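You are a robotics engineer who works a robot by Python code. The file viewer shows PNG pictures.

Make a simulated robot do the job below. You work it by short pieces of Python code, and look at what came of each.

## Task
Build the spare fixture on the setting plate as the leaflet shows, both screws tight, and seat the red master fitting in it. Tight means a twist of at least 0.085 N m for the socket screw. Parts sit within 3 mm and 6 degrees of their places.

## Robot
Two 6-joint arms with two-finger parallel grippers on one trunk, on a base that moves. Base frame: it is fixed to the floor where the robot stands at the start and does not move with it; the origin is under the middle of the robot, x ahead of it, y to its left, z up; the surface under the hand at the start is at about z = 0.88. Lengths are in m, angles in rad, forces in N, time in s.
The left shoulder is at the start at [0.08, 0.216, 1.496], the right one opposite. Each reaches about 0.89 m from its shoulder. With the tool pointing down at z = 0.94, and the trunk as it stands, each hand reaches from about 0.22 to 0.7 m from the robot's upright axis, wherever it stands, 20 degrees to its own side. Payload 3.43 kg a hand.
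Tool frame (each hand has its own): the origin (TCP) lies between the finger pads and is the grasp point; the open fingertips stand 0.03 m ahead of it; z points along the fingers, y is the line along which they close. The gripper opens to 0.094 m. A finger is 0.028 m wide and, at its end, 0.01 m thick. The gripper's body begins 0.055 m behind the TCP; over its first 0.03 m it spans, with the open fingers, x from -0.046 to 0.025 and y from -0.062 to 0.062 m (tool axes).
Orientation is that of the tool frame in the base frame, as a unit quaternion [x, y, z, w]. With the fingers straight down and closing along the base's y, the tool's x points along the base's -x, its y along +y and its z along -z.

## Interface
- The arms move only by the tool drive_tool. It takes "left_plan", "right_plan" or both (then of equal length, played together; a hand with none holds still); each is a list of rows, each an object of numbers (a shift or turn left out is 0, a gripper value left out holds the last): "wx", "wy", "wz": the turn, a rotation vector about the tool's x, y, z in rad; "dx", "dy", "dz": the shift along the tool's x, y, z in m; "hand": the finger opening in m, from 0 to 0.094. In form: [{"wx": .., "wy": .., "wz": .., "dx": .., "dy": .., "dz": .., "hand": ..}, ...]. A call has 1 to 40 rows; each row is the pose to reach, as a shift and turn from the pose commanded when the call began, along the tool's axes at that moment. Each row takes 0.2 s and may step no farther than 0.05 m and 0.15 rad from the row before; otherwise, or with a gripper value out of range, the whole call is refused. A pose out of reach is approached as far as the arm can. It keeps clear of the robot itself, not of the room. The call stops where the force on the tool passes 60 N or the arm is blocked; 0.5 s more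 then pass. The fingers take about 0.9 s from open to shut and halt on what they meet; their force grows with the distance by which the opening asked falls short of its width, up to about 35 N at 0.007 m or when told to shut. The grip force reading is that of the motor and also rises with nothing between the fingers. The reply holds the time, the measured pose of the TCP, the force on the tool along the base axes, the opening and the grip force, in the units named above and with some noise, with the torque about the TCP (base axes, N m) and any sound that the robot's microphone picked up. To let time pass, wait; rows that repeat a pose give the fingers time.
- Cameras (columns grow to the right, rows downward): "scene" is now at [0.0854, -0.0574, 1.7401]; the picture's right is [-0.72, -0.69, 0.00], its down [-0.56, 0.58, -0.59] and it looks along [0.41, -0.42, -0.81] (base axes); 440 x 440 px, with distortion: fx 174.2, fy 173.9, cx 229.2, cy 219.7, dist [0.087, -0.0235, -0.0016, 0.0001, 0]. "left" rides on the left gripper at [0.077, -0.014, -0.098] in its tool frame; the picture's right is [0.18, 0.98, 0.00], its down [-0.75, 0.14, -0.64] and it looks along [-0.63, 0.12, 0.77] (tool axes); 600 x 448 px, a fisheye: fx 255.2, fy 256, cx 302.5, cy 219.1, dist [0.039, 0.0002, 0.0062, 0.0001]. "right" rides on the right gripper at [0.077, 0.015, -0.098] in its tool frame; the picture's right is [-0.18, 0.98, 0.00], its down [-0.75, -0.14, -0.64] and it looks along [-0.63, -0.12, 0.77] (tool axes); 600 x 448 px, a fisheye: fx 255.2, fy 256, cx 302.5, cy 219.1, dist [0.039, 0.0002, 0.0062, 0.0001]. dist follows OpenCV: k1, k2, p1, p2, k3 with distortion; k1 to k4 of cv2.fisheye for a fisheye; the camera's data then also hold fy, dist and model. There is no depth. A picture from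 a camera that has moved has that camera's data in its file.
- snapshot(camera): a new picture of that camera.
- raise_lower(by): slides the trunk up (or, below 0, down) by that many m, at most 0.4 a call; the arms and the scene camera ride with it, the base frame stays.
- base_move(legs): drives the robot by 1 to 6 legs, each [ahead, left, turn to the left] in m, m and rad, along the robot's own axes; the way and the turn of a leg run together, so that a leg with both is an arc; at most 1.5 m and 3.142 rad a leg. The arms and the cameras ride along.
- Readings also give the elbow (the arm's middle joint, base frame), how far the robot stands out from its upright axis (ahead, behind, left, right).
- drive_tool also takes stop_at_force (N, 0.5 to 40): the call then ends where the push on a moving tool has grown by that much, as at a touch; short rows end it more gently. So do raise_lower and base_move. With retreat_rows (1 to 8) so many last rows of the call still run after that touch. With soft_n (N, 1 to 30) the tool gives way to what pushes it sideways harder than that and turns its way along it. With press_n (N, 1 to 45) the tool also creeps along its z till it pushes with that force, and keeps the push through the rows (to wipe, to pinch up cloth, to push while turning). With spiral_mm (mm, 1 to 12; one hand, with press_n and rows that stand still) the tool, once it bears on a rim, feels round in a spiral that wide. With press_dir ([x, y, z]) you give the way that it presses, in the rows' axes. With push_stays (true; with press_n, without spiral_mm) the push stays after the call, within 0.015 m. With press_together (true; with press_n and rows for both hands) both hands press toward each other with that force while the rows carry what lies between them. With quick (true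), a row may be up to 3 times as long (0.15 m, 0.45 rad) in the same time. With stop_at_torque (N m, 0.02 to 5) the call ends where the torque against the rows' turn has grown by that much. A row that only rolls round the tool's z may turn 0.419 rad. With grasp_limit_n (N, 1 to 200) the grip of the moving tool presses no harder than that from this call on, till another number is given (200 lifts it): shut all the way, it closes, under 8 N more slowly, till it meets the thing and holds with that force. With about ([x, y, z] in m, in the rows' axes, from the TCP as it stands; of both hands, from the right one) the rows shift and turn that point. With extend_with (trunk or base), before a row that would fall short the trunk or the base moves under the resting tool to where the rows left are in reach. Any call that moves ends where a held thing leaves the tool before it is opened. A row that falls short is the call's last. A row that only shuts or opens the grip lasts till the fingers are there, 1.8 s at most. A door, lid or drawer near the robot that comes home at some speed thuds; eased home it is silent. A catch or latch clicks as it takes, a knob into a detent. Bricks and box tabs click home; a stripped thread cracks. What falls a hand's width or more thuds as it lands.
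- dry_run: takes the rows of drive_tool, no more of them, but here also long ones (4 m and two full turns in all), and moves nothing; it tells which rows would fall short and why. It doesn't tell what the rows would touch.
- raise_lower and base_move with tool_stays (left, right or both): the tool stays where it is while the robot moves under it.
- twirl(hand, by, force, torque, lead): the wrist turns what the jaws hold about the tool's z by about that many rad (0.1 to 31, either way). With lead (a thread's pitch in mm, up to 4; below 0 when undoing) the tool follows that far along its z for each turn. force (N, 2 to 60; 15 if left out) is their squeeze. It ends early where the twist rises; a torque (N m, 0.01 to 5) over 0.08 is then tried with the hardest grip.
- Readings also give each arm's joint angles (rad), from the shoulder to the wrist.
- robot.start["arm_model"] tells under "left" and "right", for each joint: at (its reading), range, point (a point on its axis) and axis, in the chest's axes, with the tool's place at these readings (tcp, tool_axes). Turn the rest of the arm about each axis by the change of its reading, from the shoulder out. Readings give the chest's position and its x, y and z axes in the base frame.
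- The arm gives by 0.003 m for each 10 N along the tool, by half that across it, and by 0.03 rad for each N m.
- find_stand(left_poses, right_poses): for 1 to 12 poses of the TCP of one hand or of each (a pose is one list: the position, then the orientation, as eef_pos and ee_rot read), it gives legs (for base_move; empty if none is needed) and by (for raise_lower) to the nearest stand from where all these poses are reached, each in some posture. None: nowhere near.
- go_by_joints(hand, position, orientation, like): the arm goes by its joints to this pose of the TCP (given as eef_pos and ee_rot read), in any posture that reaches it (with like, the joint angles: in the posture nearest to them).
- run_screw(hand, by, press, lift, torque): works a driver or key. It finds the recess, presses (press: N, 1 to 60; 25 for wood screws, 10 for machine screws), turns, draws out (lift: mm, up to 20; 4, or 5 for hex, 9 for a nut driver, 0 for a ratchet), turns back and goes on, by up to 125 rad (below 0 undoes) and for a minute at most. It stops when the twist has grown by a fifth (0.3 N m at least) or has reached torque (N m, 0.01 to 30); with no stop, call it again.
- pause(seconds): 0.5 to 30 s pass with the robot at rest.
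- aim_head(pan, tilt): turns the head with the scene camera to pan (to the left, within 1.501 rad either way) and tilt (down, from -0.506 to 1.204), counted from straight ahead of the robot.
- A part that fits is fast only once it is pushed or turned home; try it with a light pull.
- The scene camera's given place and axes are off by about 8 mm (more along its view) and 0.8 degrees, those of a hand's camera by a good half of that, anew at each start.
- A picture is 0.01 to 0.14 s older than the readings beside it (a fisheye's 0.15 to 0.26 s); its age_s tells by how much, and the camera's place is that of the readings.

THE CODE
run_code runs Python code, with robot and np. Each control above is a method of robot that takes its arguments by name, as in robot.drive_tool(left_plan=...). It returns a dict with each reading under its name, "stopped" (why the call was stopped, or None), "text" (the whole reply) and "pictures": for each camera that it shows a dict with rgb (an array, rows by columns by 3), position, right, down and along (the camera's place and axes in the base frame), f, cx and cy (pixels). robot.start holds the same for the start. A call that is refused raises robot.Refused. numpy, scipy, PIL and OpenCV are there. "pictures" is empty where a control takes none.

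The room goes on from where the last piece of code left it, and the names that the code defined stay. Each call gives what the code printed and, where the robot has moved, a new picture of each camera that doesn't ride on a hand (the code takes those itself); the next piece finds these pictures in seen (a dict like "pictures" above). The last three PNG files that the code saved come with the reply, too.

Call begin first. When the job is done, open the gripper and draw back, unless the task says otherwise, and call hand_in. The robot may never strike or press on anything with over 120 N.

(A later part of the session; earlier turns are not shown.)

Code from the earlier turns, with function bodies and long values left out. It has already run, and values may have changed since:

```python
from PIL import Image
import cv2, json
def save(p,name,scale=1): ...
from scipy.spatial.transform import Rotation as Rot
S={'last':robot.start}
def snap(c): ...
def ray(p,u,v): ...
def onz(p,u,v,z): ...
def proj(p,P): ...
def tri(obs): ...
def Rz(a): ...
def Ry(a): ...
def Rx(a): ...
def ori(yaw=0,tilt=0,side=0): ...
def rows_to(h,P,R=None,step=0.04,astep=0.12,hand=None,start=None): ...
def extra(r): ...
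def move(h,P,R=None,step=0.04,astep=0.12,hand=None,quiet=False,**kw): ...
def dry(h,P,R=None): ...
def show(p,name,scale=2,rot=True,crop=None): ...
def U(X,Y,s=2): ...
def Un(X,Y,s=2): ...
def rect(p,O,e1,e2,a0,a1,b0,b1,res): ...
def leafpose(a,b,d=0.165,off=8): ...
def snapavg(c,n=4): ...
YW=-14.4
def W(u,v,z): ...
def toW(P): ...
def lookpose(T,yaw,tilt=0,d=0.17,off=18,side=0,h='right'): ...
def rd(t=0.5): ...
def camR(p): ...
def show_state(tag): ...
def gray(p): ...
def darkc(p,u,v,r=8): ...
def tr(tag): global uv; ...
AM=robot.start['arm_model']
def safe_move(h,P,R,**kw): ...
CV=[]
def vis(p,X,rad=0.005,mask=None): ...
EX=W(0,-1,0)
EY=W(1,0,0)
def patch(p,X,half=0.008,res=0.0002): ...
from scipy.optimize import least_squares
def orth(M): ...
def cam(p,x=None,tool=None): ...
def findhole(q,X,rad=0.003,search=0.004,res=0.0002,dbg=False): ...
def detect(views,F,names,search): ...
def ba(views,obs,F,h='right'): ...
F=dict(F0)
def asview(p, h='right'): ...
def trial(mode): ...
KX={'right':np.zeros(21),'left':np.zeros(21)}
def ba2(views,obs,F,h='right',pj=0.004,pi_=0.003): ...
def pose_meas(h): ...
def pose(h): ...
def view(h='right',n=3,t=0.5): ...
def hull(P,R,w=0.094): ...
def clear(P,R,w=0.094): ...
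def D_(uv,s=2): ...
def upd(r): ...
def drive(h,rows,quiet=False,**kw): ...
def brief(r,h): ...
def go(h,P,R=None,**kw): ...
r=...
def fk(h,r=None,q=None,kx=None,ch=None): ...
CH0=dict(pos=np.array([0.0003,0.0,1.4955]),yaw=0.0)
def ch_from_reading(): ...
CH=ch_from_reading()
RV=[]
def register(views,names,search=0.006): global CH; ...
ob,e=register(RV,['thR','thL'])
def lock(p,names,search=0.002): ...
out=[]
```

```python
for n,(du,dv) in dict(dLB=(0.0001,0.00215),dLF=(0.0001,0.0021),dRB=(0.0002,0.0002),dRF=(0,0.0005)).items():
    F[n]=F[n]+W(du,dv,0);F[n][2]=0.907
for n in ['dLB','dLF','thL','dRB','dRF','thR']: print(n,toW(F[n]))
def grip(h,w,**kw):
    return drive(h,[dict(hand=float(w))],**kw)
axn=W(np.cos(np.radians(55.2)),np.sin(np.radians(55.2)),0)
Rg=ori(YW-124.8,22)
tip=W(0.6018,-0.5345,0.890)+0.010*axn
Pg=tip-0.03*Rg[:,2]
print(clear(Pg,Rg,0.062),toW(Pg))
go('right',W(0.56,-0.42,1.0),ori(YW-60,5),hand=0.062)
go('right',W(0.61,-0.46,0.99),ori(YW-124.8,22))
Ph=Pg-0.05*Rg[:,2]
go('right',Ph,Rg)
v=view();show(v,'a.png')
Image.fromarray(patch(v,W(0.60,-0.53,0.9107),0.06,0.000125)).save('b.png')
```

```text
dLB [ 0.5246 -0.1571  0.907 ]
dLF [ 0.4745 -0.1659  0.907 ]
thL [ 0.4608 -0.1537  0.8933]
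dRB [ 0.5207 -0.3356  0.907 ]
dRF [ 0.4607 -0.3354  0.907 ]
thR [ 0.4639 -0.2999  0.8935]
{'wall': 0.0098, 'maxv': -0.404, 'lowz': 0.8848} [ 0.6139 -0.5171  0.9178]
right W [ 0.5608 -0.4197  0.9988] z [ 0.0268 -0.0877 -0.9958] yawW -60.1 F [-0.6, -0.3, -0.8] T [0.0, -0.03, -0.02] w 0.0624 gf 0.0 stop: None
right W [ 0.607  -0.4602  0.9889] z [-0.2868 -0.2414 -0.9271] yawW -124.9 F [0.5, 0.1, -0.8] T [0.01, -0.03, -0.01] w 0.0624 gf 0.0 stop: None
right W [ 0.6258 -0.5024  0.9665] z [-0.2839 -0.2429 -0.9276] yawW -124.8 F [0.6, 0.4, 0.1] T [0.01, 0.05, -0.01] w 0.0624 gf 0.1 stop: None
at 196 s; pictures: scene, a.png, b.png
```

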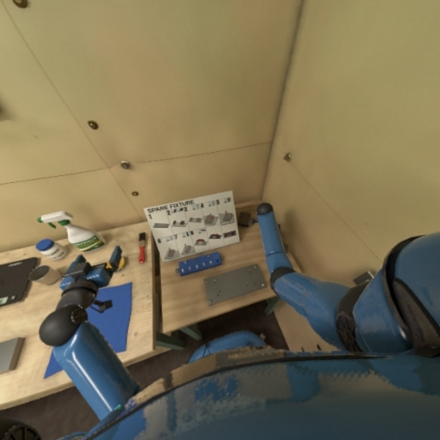

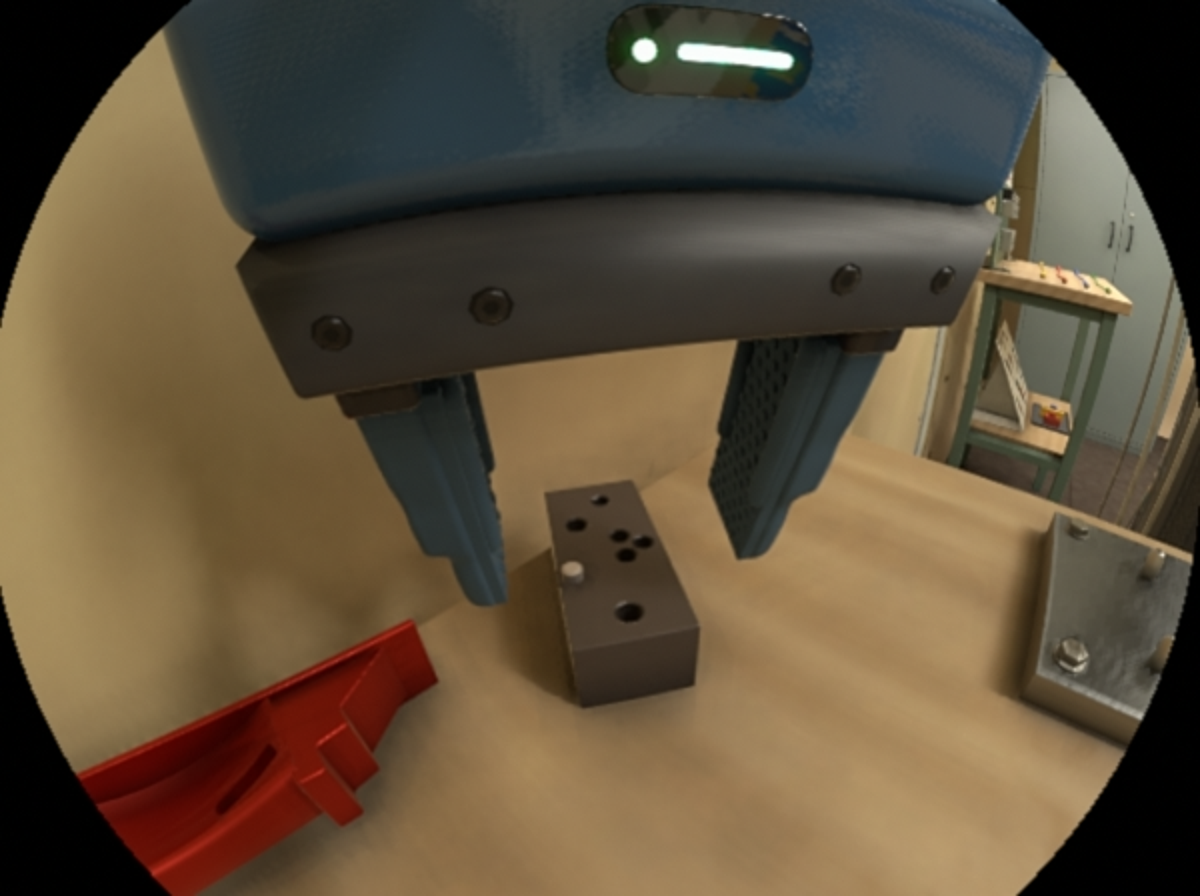

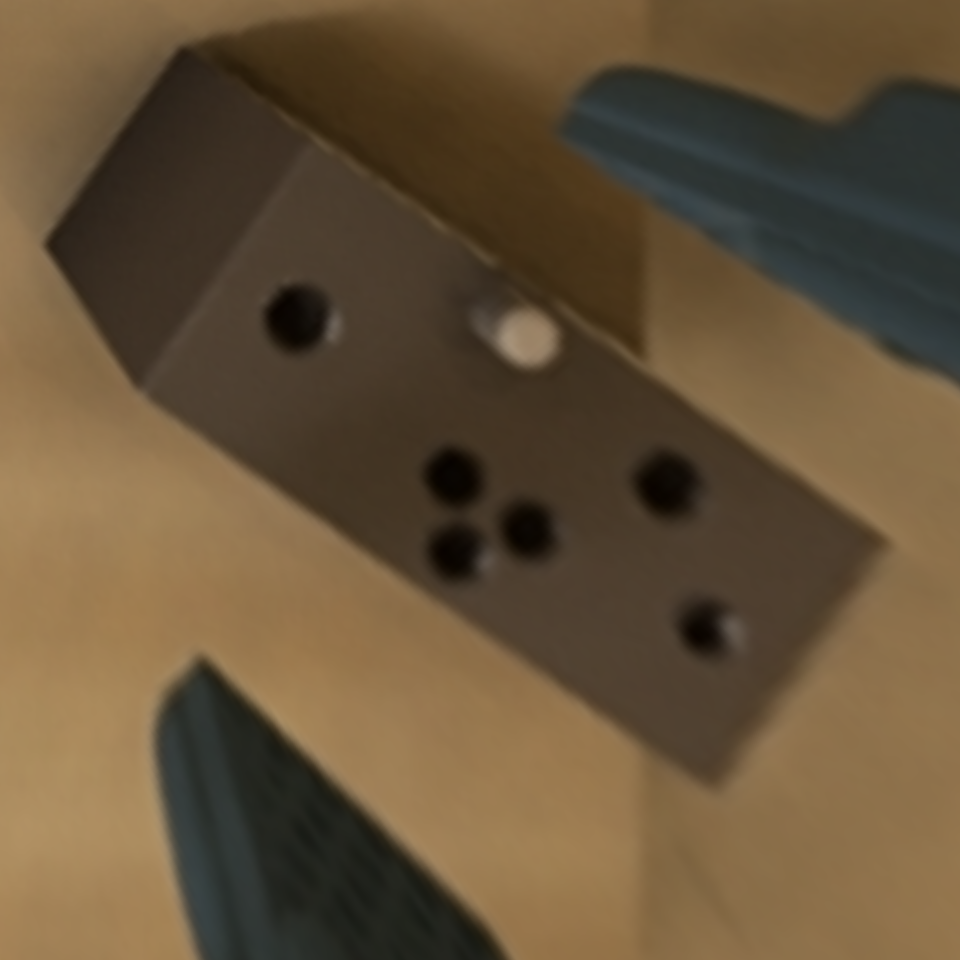

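```python
r=go('right',Pg,Rg,step=0.01,stop_at_force=6)
assert not r['stopped']
r=grip('right',0.0)
v=view();show(v,'a.png')
P,R=pose('right')
r=go('right',Pg+[0,0,0.006],Rg,step=0.003)
r=rd(1);print(r['right_mean force'])
r=go('right',Pg+[0,0,0.006]+W(-0.025,0.07,0),Rg,step=0.012)
v=view();show(v,'b.png')
```

```text
right W [ 0.6156 -0.5168  0.9187] z [-0.2792 -0.2473 -0.9278] yawW -124.8 F [-0.1, 0.2, -0.4] T [0.04, 0.0, 0.01] w 0.0624 gf 0.0 stop: None
right W [ 0.615  -0.5166  0.9201] z [-0.2792 -0.2473 -0.9278] yawW -124.9 F [1.4, -0.2, 3.1] T [0.03, 0.04, 0.01] w 0.039 gf 34.7 stop: None
right W [ 0.6128 -0.517   0.9219] z [-0.2879 -0.2414 -0.9267] yawW -124.9 F [-0.2, -0.3, -0.5] T [-0.01, -0.03, 0.0] w 0.039 gf 34.8 stop: None
[0.4, 0.08, -1.4]
right W [ 0.5888 -0.448   0.9229] z [-0.2846 -0.2518 -0.925 ] yawW -124.9 F [-0.1, -0.1, -1.9] T [-0.01, -0.02, 0.01] w 0.039 gf 34.7 stop: None
at 205 s; pictures: scene, a.png, b.png
```

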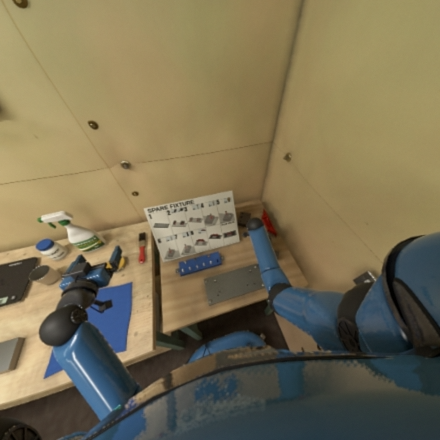

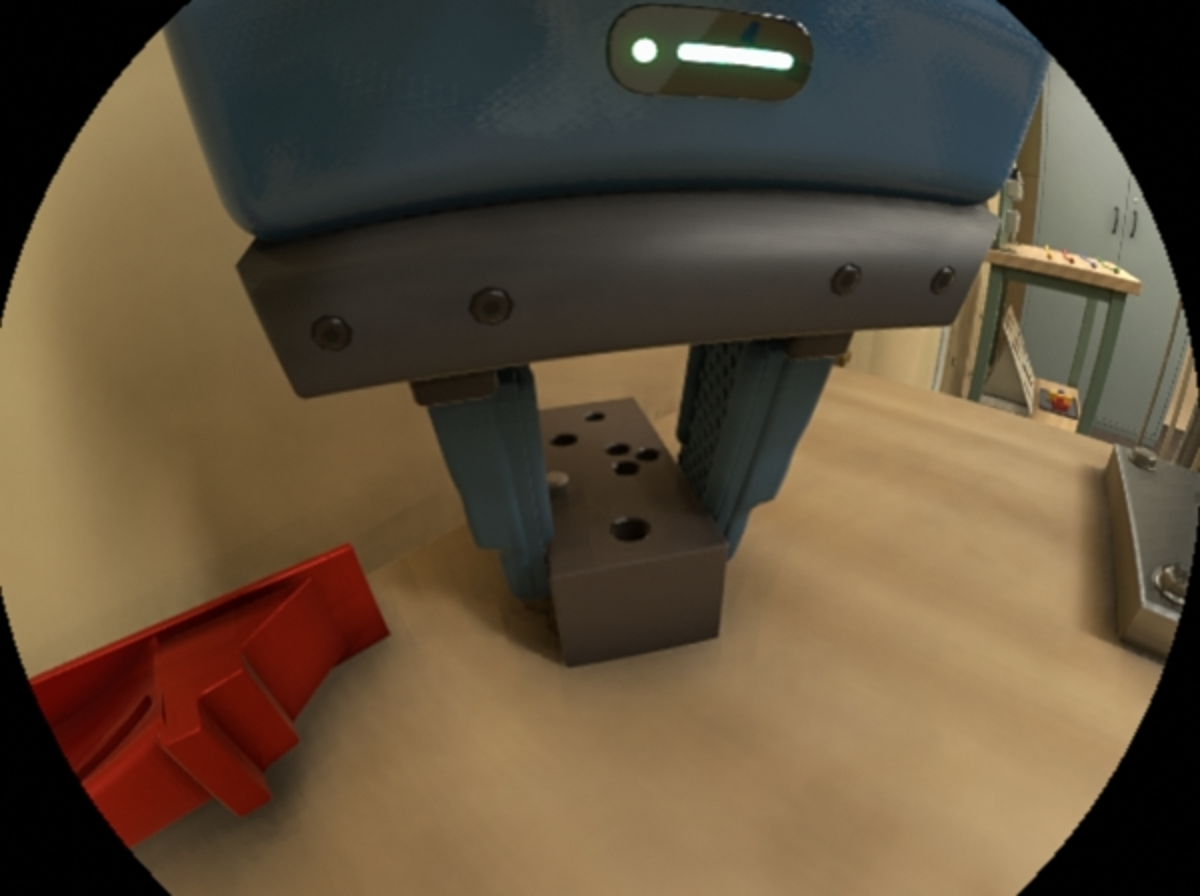

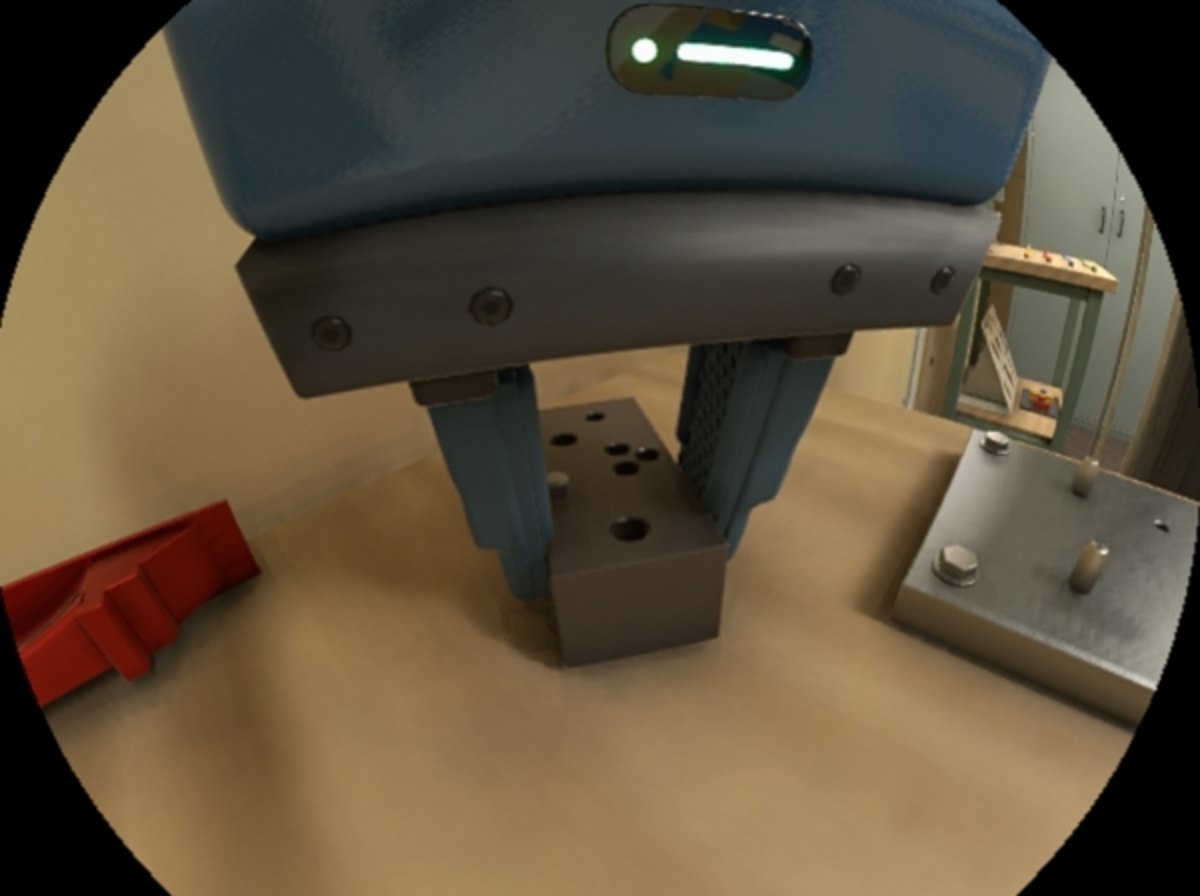

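```python
Rg2=ori(YW-145,22)
tip2=W(0.595,-0.462,0.890)
P2=tip2-0.03*Rg2[:,2]
go('right',P2+[0,0,0.008],Rg2,step=0.01,astep=0.08)
r=go('right',P2-[0,0,0.003],Rg2,step=0.002,stop_at_force=3)
grip('right',0.062)
go('right',P2-0.06*Rg2[:,2],Rg2,step=0.02)
go('right',W(0.59,-0.45,0.99),ori(YW-60,0))
go('right',W(0.587,-0.467,0.965),ori(YW+35,0))
v=view();show(v,'a.png')
Image.fromarray(patch(v,W(0.587,-0.467,0.9107),0.06,0.000125)).save('b.png')
```

```text
right W [ 0.6035 -0.456   0.9255] z [-0.3482 -0.1344 -0.9278] yawW -144.7 F [0.1, -1.2, -1.2] T [0.01, -0.02, -0.01] w 0.039 gf 34.9 stop: None
   [t=208.5] ["stopped in row 6 (right hand): the force on the tool changed by as much as was asked; the commanded pose now lies on the row's line, as far along as the tool got"]
right W [ 0.6047 -0.4546  0.9204] z [-0.3548 -0.1276 -0.9262] yawW -145.1 F [-0.6, -0.2, -2.1] T [0.0, -0.04, 0.03] w 0.039 gf 34.6 stop: stopped in row 6 (right hand): the force on the tool changed by as much as was asked; the commanded pose now lies on the row's line, as far along as the tool got
right W [ 0.6034 -0.4543  0.9197] z [-0.3562 -0.1271 -0.9257] yawW -145.1 F [-0.7, -0.3, -0.5] T [-0.01, 0.0, 0.03] w 0.0622 gf 0.1 stop: None
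right W [ 0.623 -0.443  0.974] z [-0.3485 -0.132  -0.928 ] yawW -145.2 F [-0.5, -0.3, 0.3] T [0.01, 0.02, 0.02] w 0.0622 gf 0.0 stop: None
right W [ 0.5891 -0.4498  0.9897] z [-0.0005  0.0026 -1.    ] yawW -59.6 F [-0.2, 0.5, 0.4] T [-0.01, -0.02, 0.0] w 0.0622 gf 0.0 stop: None
right W [ 0.5869 -0.4671  0.9647] z [ 0.0046 -0.0007 -1.    ] yawW 34.9 F [-0.3, 0.7, 1.0] T [-0.03, 0.0, -0.01] w 0.0622 gf 0.0 stop: None
at 217 s; pictures: scene, a.png, b.png
```

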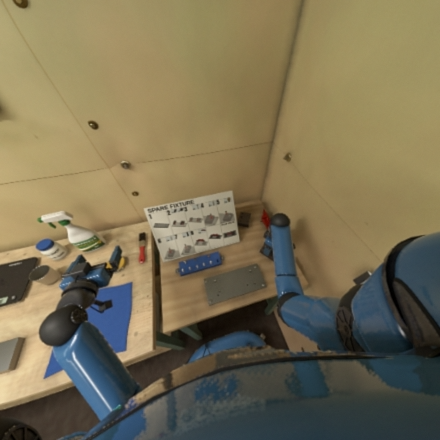

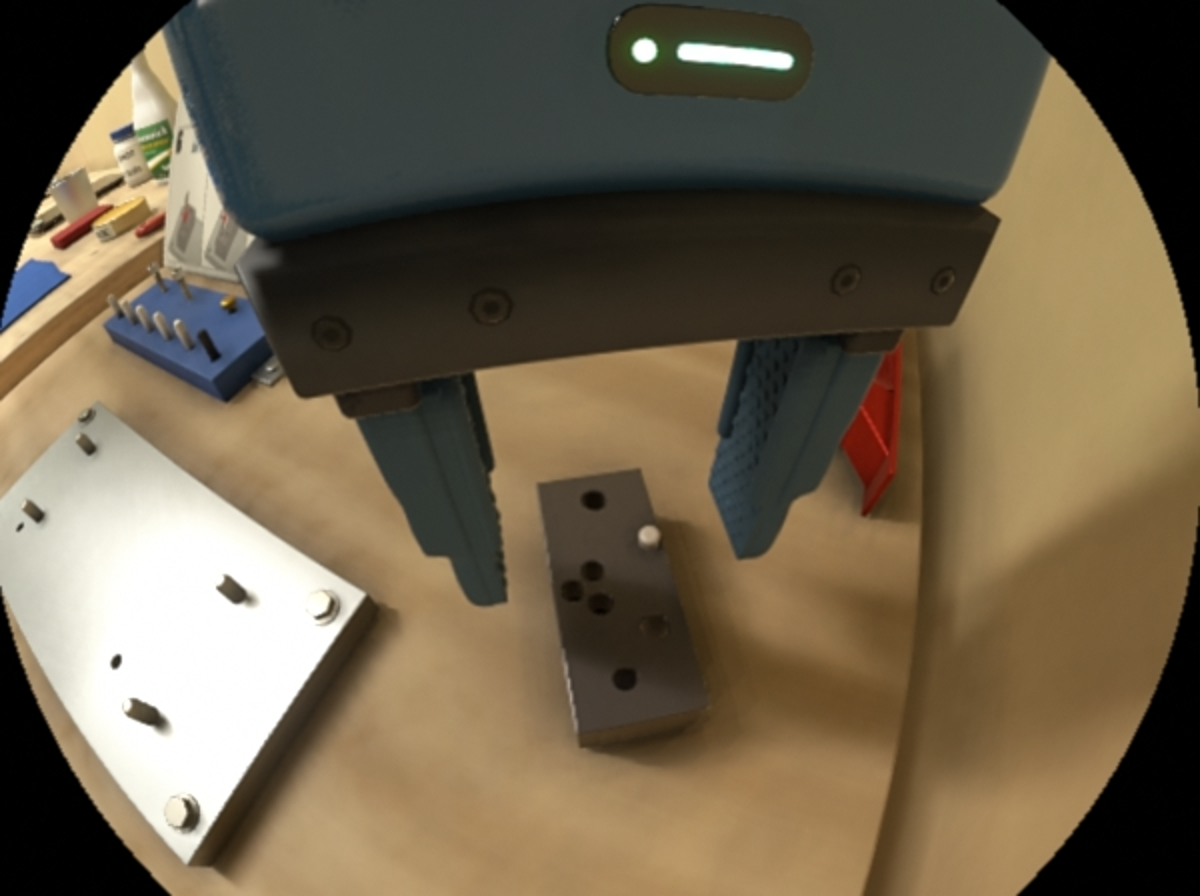

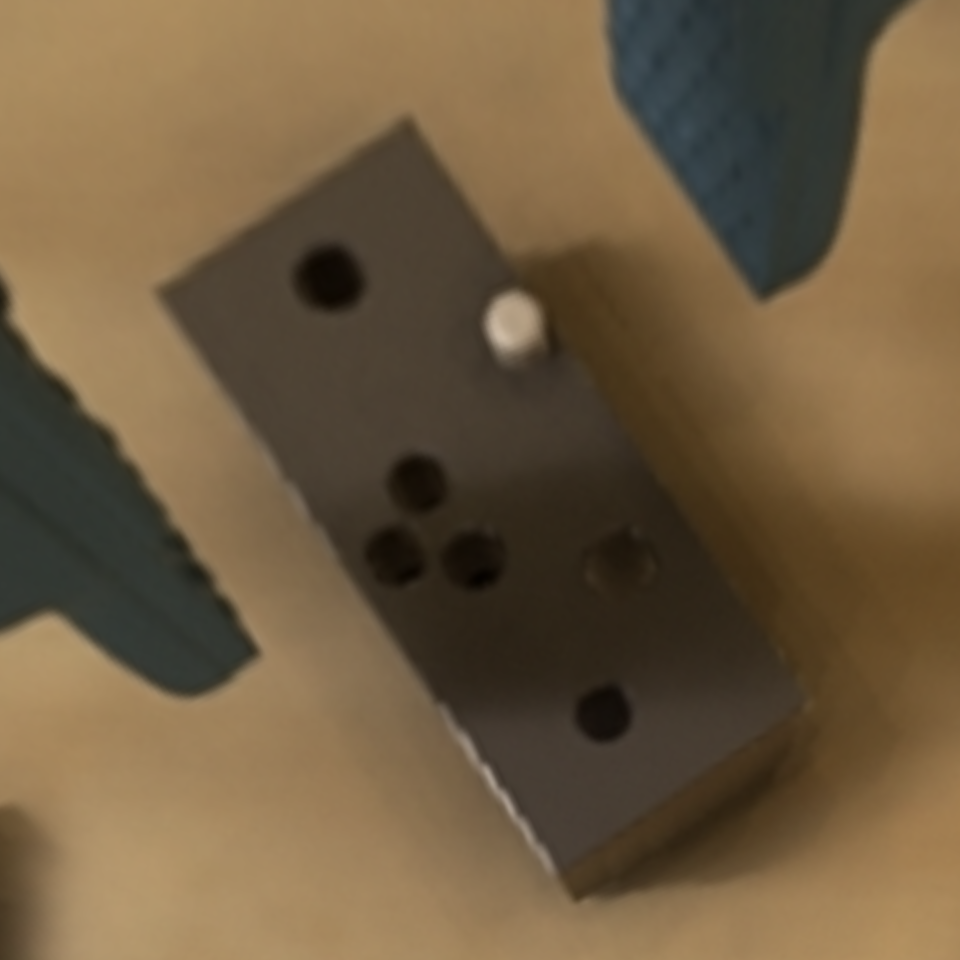

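```python
def fine(h,P,R,tol=0.0004,atol=0.003,tip=(0,0,0.04),n=12,ztol=0.001,verbose=True):
    tip=np.array(tip);P=np.array(P,float)
    for i in range(n+1):
        Pc,Rc=pose(h)
        e=(P+R@tip)-(Pc+Rc@tip);w=Rot.from_matrix(Rc.T@R).as_rotvec()
        if (np.hypot(e[0],e[1])<tol and abs(e[2])<ztol and np.linalg.norm(w)<atol) or i==n: break
        g=1.0 if i==0 and np.linalg.norm(e)>0.002 else 0.55
        ww=w*g if np.linalg.norm(w)>atol*0.7 else w*0
        d=Rc.T@e*g-np.cross(ww,tip)
        k=int(max(1,np.ceil(np.linalg.norm(d)/0.02),np.ceil(np.linalg.norm(ww)/0.1)))
        r=drive(h,[dict(dx=float(d[0]*f),dy=float(d[1]*f),dz=float(d[2]*f),wx=float(ww[0]*f),wy=float(ww[1]*f),wz=float(ww[2]*f)) for f in np.arange(1,k+1)/k],quiet=True)
        if r['stopped']: raise RuntimeError(r['stopped'])
    if verbose: print('fine',i,'err mm',toW(e)*1000,'mrad',w*1000)
    return e
def pxW(c,X,Y,half,res): # patch pixel -> world
    return np.array(c)+EX*(X*res-half)+EY*(half-Y*res)
c0=W(0.587,-0.467,0.9107)
NH={}
for n,xy in dict(n1=(330,277),n2=(417,483),n3=(474,559),n4=(395,557),n5=(620,562),n6=(603,713)).items():
    X=pxW(c0,*xy,0.06,0.000125);NH[n]=X
    Xh,s,rad,e=findhole(v,X,rad=0.0035,search=0.001);print(n,toW(X),toW(Xh)-toW(X),s,rad)
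Rg=ori(YW+34.3);Pg=W(0.585,-0.4675,0.921)
fine('right',Pg+[0,0,0.03],Rg)
r=go('right',Pg,Rg,step=0.01,stop_at_force=6);assert not r['stopped']
fine('right',Pg,Rg)
r=grip('right',0.0)
vg=view();show(vg,'a.png')
Image.fromarray(patch(vg,c0,0.06,0.000125)).save('b.png')
```

```text
n1 [ 0.6124 -0.4482  0.9107] [-0.0002  0.0001  0.    ] 1.0844917 0.003973448935226406
n2 [ 0.5866 -0.4591  0.9107] [-0.0001 -0.      0.    ] 0.851411 0.0036438747977231094
n3 [ 0.5771 -0.4663  0.9107] [-0.0002  0.0002  0.    ] 0.6865735 0.0036549724892462466
n4 [ 0.5774 -0.4564  0.9107] [0.0001 0.0002 0.    ] 0.70510465 0.0036431848728704667
n5 [ 0.5767 -0.4845  0.9107] [0.0004 0.0001 0.    ] 0.2545687 0.003302969189359218
n6 [ 0.5579 -0.4824  0.9107] [-0.0002  0.      0.    ] 0.88568574 0.003448174940897846
fine 5 err mm [ 0.2682  0.0535 -0.2878] mrad [-1.7901  1.2005 -1.2371]
right W [ 0.5835 -0.4671  0.9208] z [ 0.0001 -0.0002 -1.    ] yawW 34.7 F [-0.1, 0.7, 0.0] T [0.04, -0.02, -0.02] w 0.0622 gf 0.0 stop: None
fine 1 err mm [ 0.3009  0.0234 -0.4199] mrad [-1.1131  0.6672  0.7686]
right W [ 0.5854 -0.4678  0.9213] z [ 0.0019 -0.0014 -1.    ] yawW 34.1 F [0.0, 0.4, 0.5] T [-0.03, 0.0, -0.03] w 0.0392 gf 35.4 stop: None
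at 224 s; pictures: scene, a.png, b.png
```

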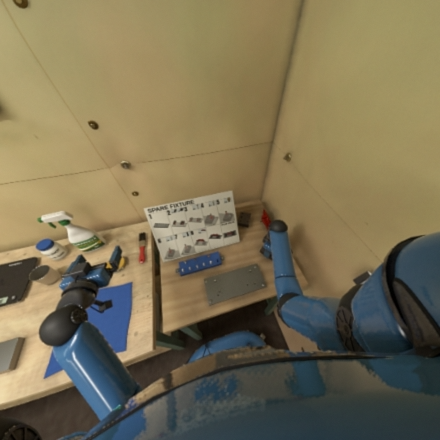

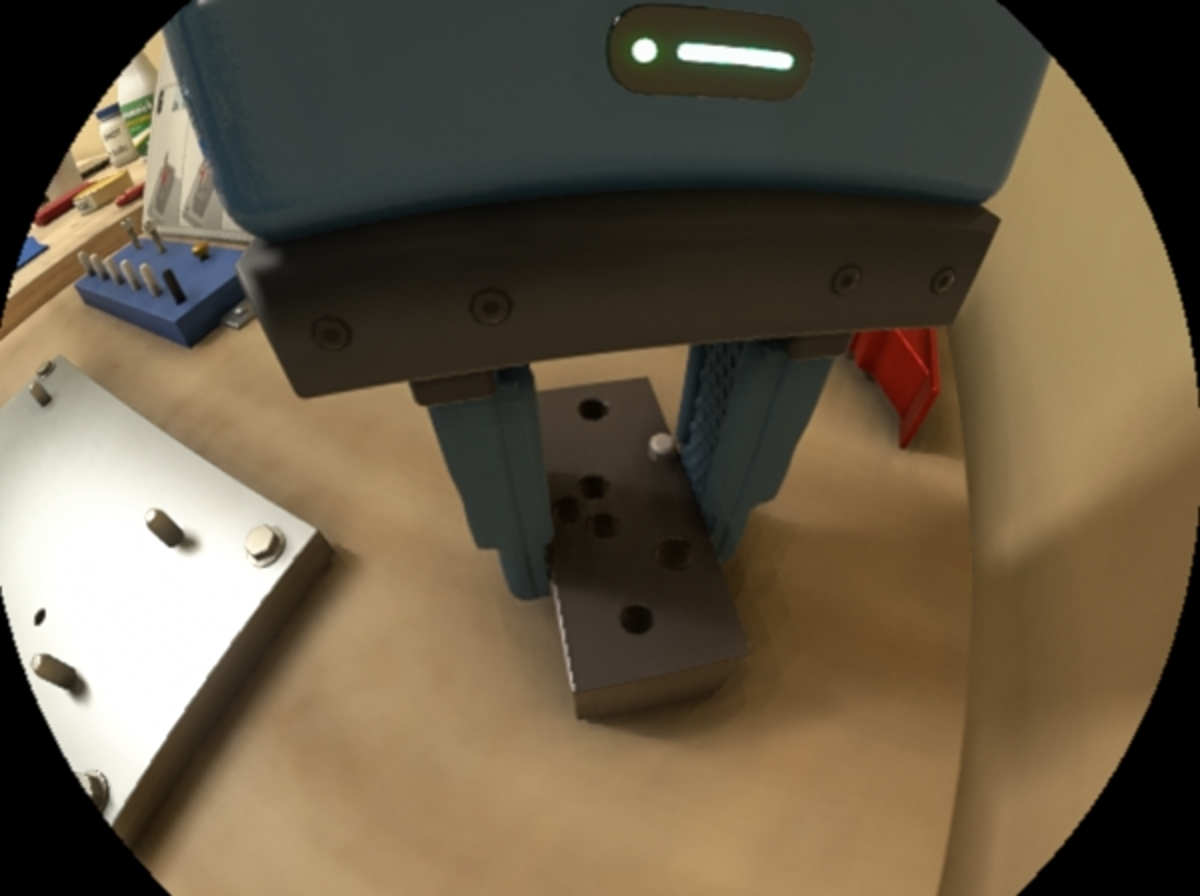

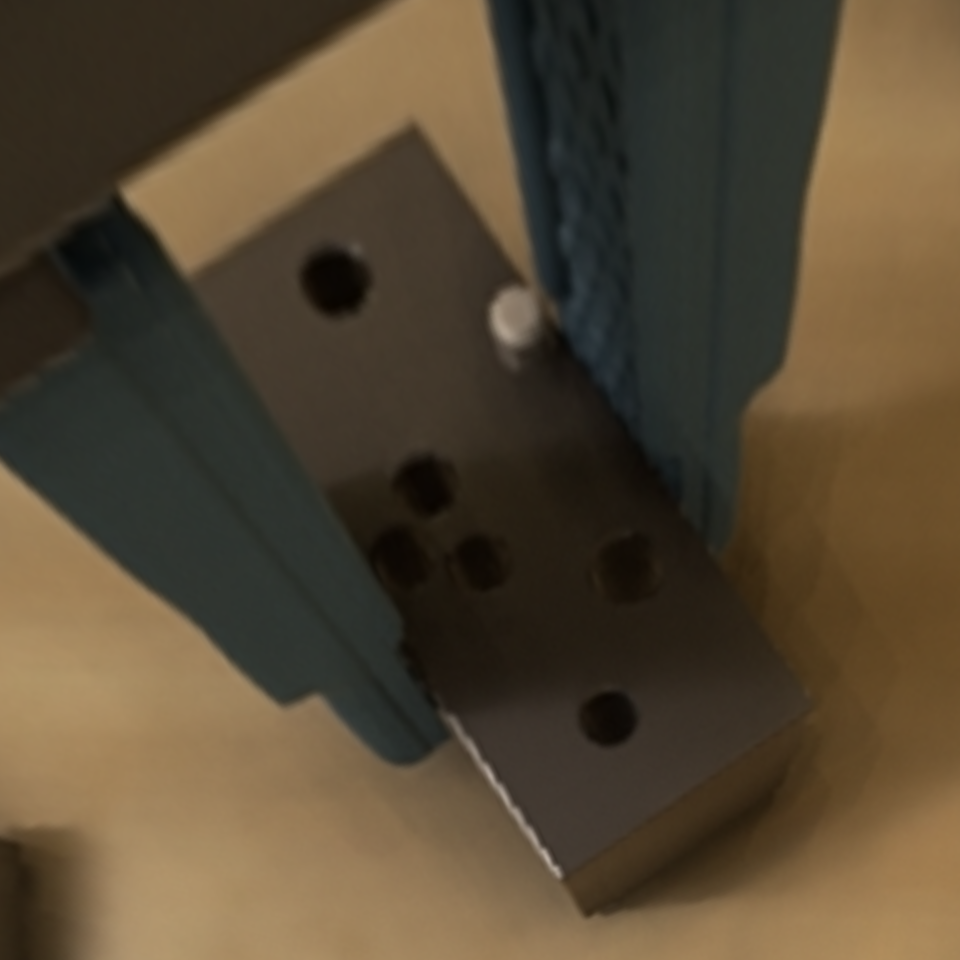

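```python
Pt,Rt=vg['tool']
HN={}
for n,xy in dict(n1=(336,281),n2=(425,485),n3=(481,563),n4=(402,558),n5=(627,568),n6=(608,717)).items():
    X=pxW(c0,*xy,0.06,0.000125)
    if n in('n1','n6'): X=findhole(vg,X,rad=0.0037,search=0.001)[0]
    HN[n]=Rt.T@(X-Pt);print(n,HN[n]*1000)
def fit2d(A,B):
    A=np.array(A)[:,:2];B=np.array(B)[:,:2];a=A-A.mean(0);b=B-B.mean(0)
    th=np.arctan2((a[:,0]*b[:,1]-a[:,1]*b[:,0]).sum(),(a*b).sum());R2=np.array([[np.cos(th),-np.sin(th)],[np.sin(th),np.cos(th)]])
    t=B.mean(0)-R2@A.mean(0);return np.degrees(th),t,(A@R2.T+t-B)
th,t,e=fit2d([Rt@HN[n] for n in('n1','n5','n6')],[F[n] for n in('dLB','dLF','thL')])
Rp=Rz(th)@Rt;Pp=np.r_[t,Pt[2]+0.0128];print(th,toW(Pp),e*1000)
go('right',Pt+[0,0,0.05],Rt,step=0.015)
go('right',Pp+[0,0,0.04]+W(0.03,0,0),Rp,step=0.03)
v=view();show(v,'a.png')
for n in ['thL','thR']:
    X,s,rad,e=findhole(v,F[n],search=0.002);print(n,toW(X-F[n])*1000,s,rad,D_(proj(v,F[n])))
Pc,Rc=v['tool']
for n in ('n1','n6'):
    X0=Pc+Rc@HN[n];X,s,rad,e=findhole(v,X0,rad=0.0037,search=0.002);print(n,toW(X-X0)*1000,s)
```

```text
n1 [-32.4088   0.9607  10.6557]
n2 [-5.0818  5.8553 10.6089]
n3 [ 6.9163  5.5282 10.5932]
n4 [ 0.8604 13.3533 10.5862]
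n5 [17.6694 -9.2307 10.6072]
n6 [31.8599  3.3014 10.5635]
-35.286217012664004 [ 0.4924 -0.1574  0.9341] [[ 0.2062  0.0058]
 [-0.0755 -0.3081]
 [-0.1307  0.3024]]
right W [ 0.5859 -0.4671  0.9722] z [ 0.0016 -0.0012 -1.    ] yawW 34.2 F [-0.3, 0.0, -0.6] T [0.02, 0.01, 0.06] w 0.0392 gf 35.3 stop: None
right W [ 0.5209 -0.1566  0.9732] z [-0.0053 -0.0036 -1.    ] yawW -0.9 F [0.5, 0.7, -1.3] T [-0.03, 0.01, -0.03] w 0.0392 gf 34.6 stop: None
thL [-0.0384 -0.1539  0.    ] 0.8474499 0.003279547211355619 [639.9 775.5]
thR [0.07   0.3757 0.    ] 0.8371465 0.0029835290831894457 [980.9 644.2]
n1 [-0.1433 -0.0013  0.    ] 1.3244679
n6 [-0.1215 -0.0492  0.    ] 0.6616899
at 228 s; pictures: scene, a.png
```

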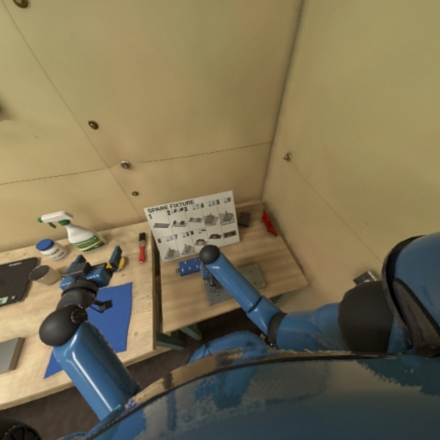

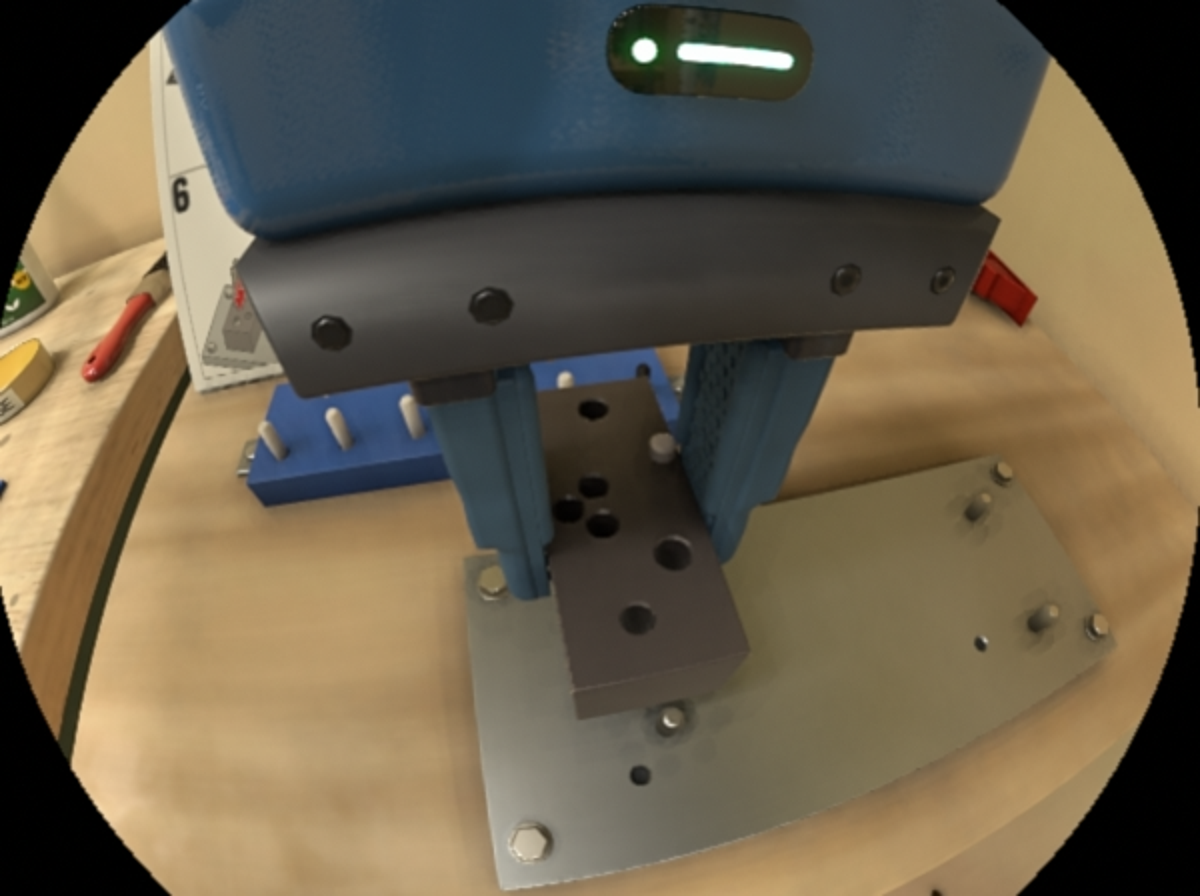

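```python
def lower(h,dz,force=5,step=0.001,**kw):
    P,R=pose(h);d=R.T@np.array([0,0,-dz]);n=int(min(40,max(1,np.ceil(abs(dz)/step))))
    return drive(h,[dict(dx=float(d[0]*f),dy=float(d[1]*f),dz=float(d[2]*f)) for f in np.arange(1,n+1)/n],stop_at_force=force,**kw)
go('right',Pp+[0,0,0.02],Rp,step=0.015)
fine('right',Pp+[0,0,0.016],Rp,tol=0.0003)
r=lower('right',0.018,force=6)
print('height above seat mm',(pose('right')[0][2]-Pp[2])*1000)
v=view();show(v,'a.png');print(S['last']['right_mean force'])
```

```text
right W [ 0.4916 -0.1576  0.9544] z [ 0.0059 -0.0014 -1.    ] yawW -1.4 F [0.3, -0.2, -1.4] T [-0.01, -0.01, -0.02] w 0.0392 gf 35.0 stop: None
fine 12 err mm [-0.0026 -0.4561  0.0979] mrad [ 0.84    0.7659 -3.5214]
   [t=238.4] ["stopped in row 18 (right hand): the force on the tool changed by as much as was asked; the commanded pose now lies on the row's line, as far along as the tool got"]
right W [ 0.4928 -0.1566  0.9354] z [-0.0017 -0.0079 -1.    ] yawW -1.2 F [0.1, -0.5, -1.9] T [0.03, -0.03, 0.02] w 0.0392 gf 35.1 stop: stopped in row 18 (right hand): the force on the tool changed by as much as was asked; the commanded pose now lies on the row's line, as far along as the tool got
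height above seat mm 1.2465450412062484
[-0.27, 0.05, -1.18]
at 239 s; pictures: scene, a.png
```

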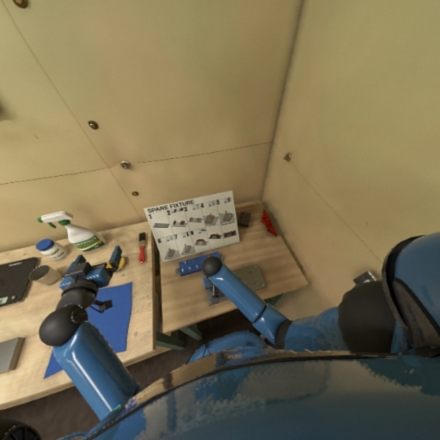

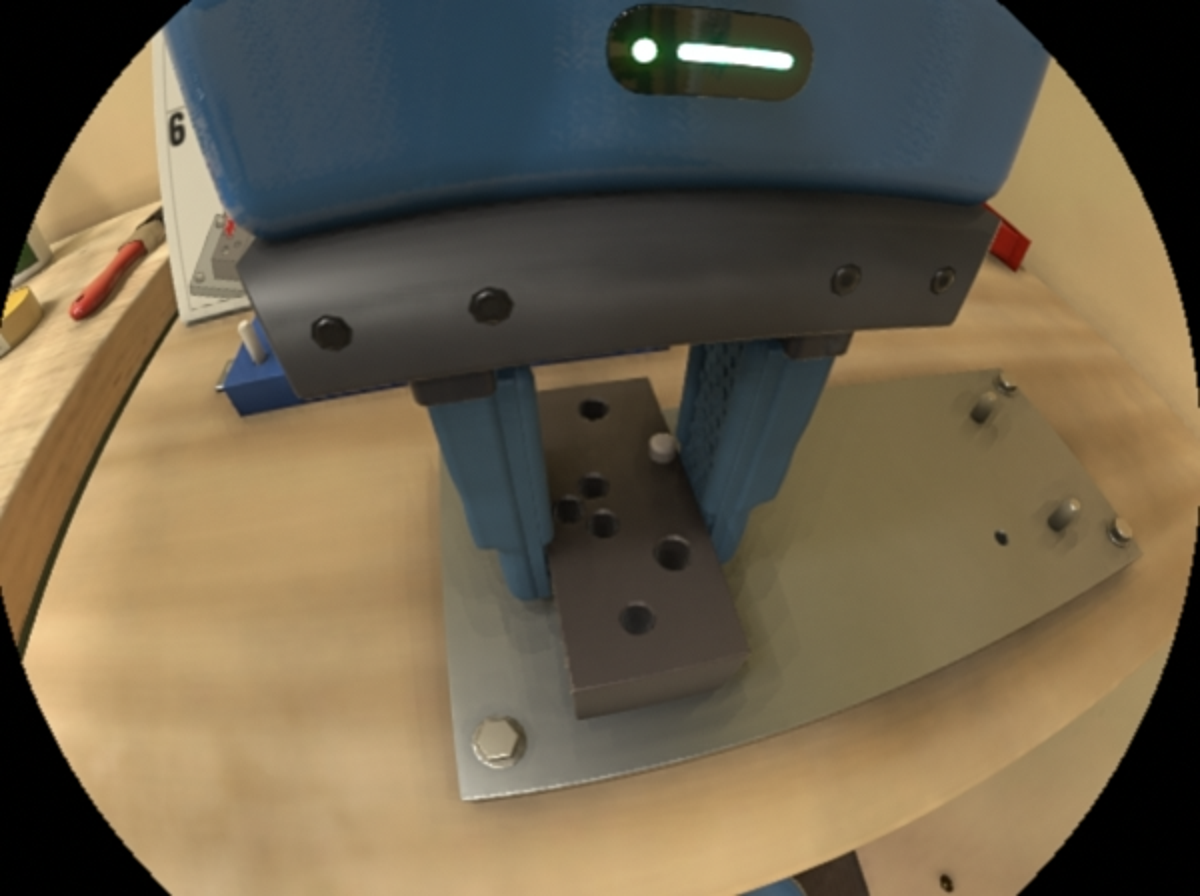

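```python
r=drive('right',[dict(dx=0.0)]*8,press_n=12);print((pose('right')[0][2]-Pp[2])*1000)
r=grip('right',0.062)
P,R=pose('right');go('right',P+[0,0,0.04],Rp,step=0.015)
BV=[]
for T,yaw in [((0.49,-0.157),0),((0.49,-0.157),60),((0.49,-0.157),-70)]:
    P,R=lookpose(W(*T,0.9235),YW+yaw,0,d=0.165,off=15);go('right',P,R,hand=0.094,quiet=True);BV.append(view())
def locate(views,X0,rad=0.0037,search=0.002):
    X=np.array(X0,float)
    for it in range(2):
        ob=[]
        for q in views:
            if not vis(q,X,0.005): continue
            Xh,s,r_,e=findhole(q,X,rad=rad,search=search)
            if s>0.3: ob.append((q,*proj(q,Xh)))
        if len(ob)<2: return None,ob
        X,e=tri(ob)
    return X,e
G={}
for n in HN:
    G[n],e=locate(BV,Pp+Rp@HN[n]);print(n,toW(G[n]),e)
show(BV[0],'a.png');show(BV[1],'b.png')
```

```text
right W [ 0.493  -0.1571  0.9354] z [-0.0001 -0.0025 -1.    ] yawW -1.3 F [-3.5, -2.6, 10.0] T [0.16, 0.1, -0.05] w 0.0392 gf 34.7 stop: None
1.318237907111941
right W [ 0.4935 -0.157   0.9357] z [-0.0012 -0.0026 -1.    ] yawW -1.3 F [-0.8, -0.6, 0.0] T [-0.01, 0.0, 0.0] w 0.0621 gf 0.0 stop: None
right W [ 0.4926 -0.1559  0.9712] z [-0.0011 -0.0026 -1.    ] yawW -1.3 F [0.3, 0.6, 0.3] T [0.0, -0.03, -0.03] w 0.0621 gf 0.0 stop: None
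n1 [ 0.5247 -0.1571  0.9246] [[-0.2, 0.3], [-0.3, 0.2], [-0.5, -0.4]]
n2 [ 0.4978 -0.1515  0.9246] [[-0.2, 0.2], [-0.3, 0.2], [-0.5, -0.3]]
n3 [ 0.4861 -0.1514  0.9245] [[-0.3, 0.2], [-0.4, 0.4], [-0.7, -0.4]]
n4 [ 0.4921 -0.1441  0.9246] [[-0.3, 0.3], [-0.2, 0.2], [-0.6, -0.5]]
n5 [ 0.4745 -0.1657  0.9248] [[-0.5, -0.2], [-1.1, 1.1], [-1.2, -0.4]]
n6 [ 0.4609 -0.1536  0.9244] [[-0.2, 0.1], [-0.3, 0.3], [-0.5, -0.2]]
at 252 s; pictures: scene, a.png, b.png
```

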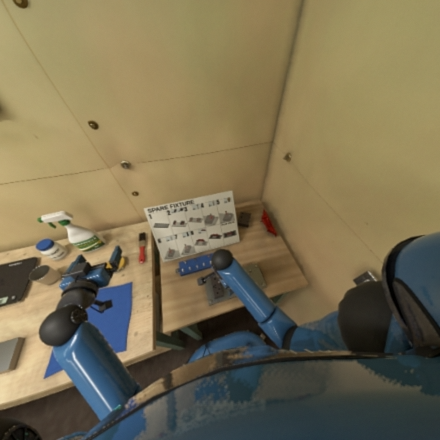

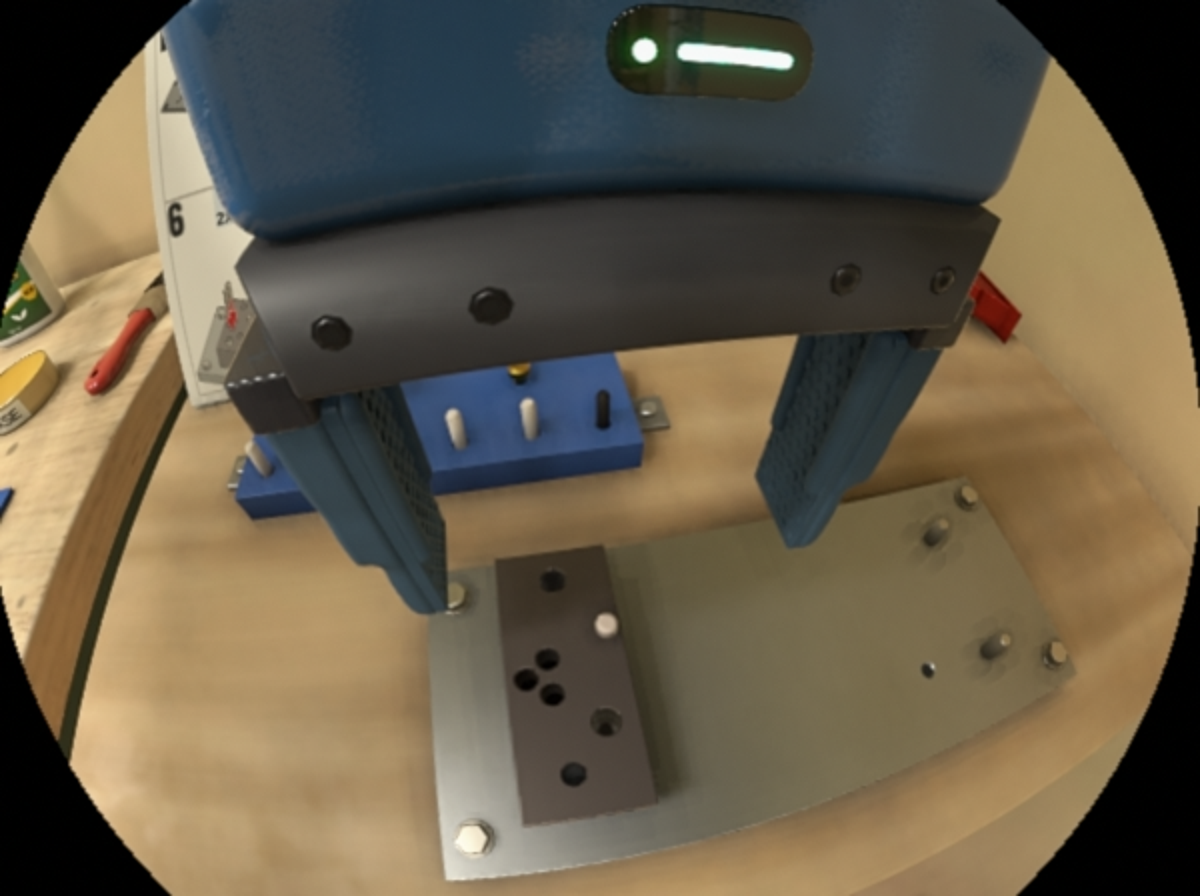

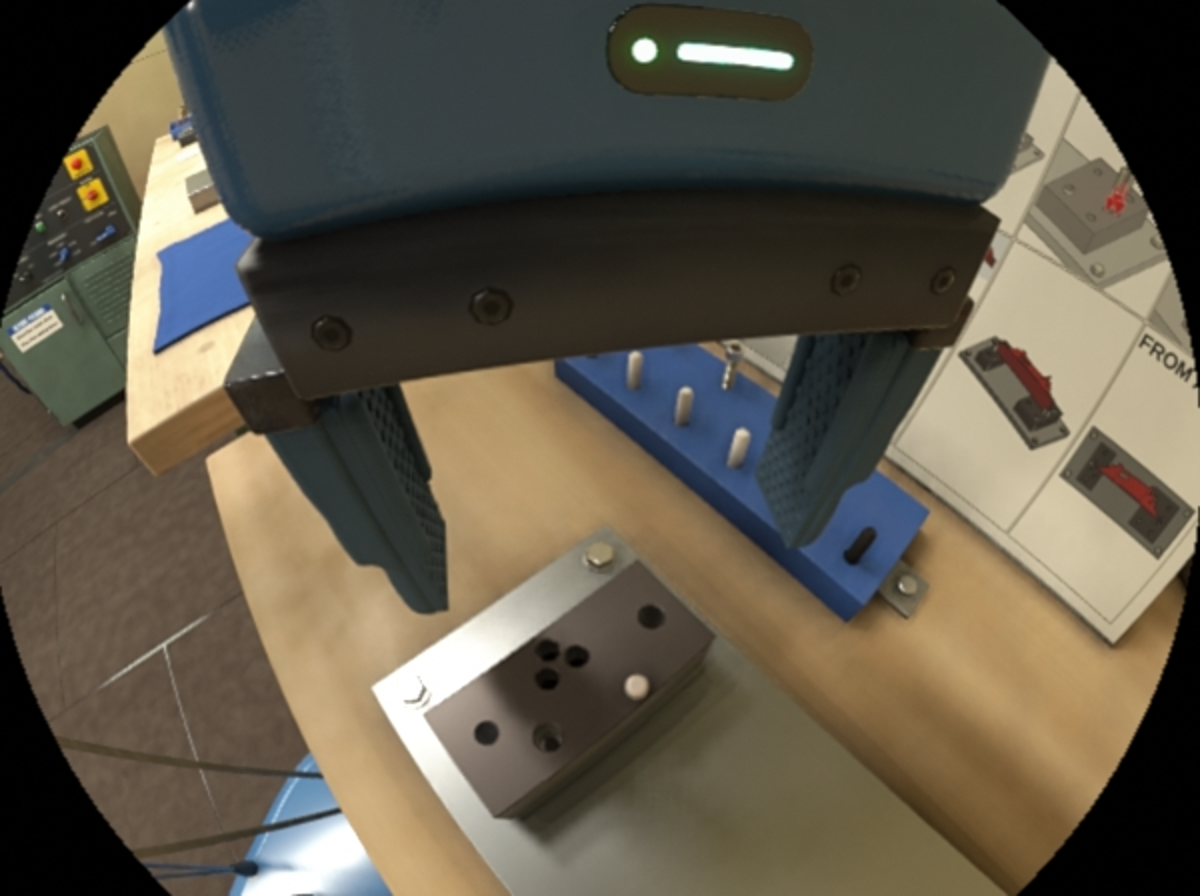

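```python
go('right',W(0.55,-0.35,1.01),ori(YW,5),quiet=True)
go('right',W(0.68,-0.465,1.02),ori(YW,15))
w1=view();show(w1,'a.png')
P,R=W(0.80,-0.465,1.0),ori(YW,22);print(clear(P,R))
go('right',P,R,step=0.025)
w2=view();show(w2,'b.png')
cw=W(0.82,-0.42,0.911)
Image.fromarray(patch(w2,cw,0.075,0.00015)).save('c.png')
```

```text
right W [ 0.6815 -0.4655  1.0207] z [ 0.2533 -0.0633 -0.9653] yawW 0.2 F [-0.4, 0.2, 0.1] T [-0.02, -0.01, 0.0] w 0.0941 gf 0.0 stop: None
{'wall': 0.054, 'maxv': -0.401, 'lowz': 0.9669}
right W [ 0.7993 -0.4639  1.0026] z [ 0.363  -0.0893 -0.9275] yawW 0.2 F [0.1, 0.6, 0.4] T [0.02, 0.02, 0.0] w 0.0941 gf 0.1 stop: None
at 259 s; pictures: scene, a.png, b.png, c.png
```

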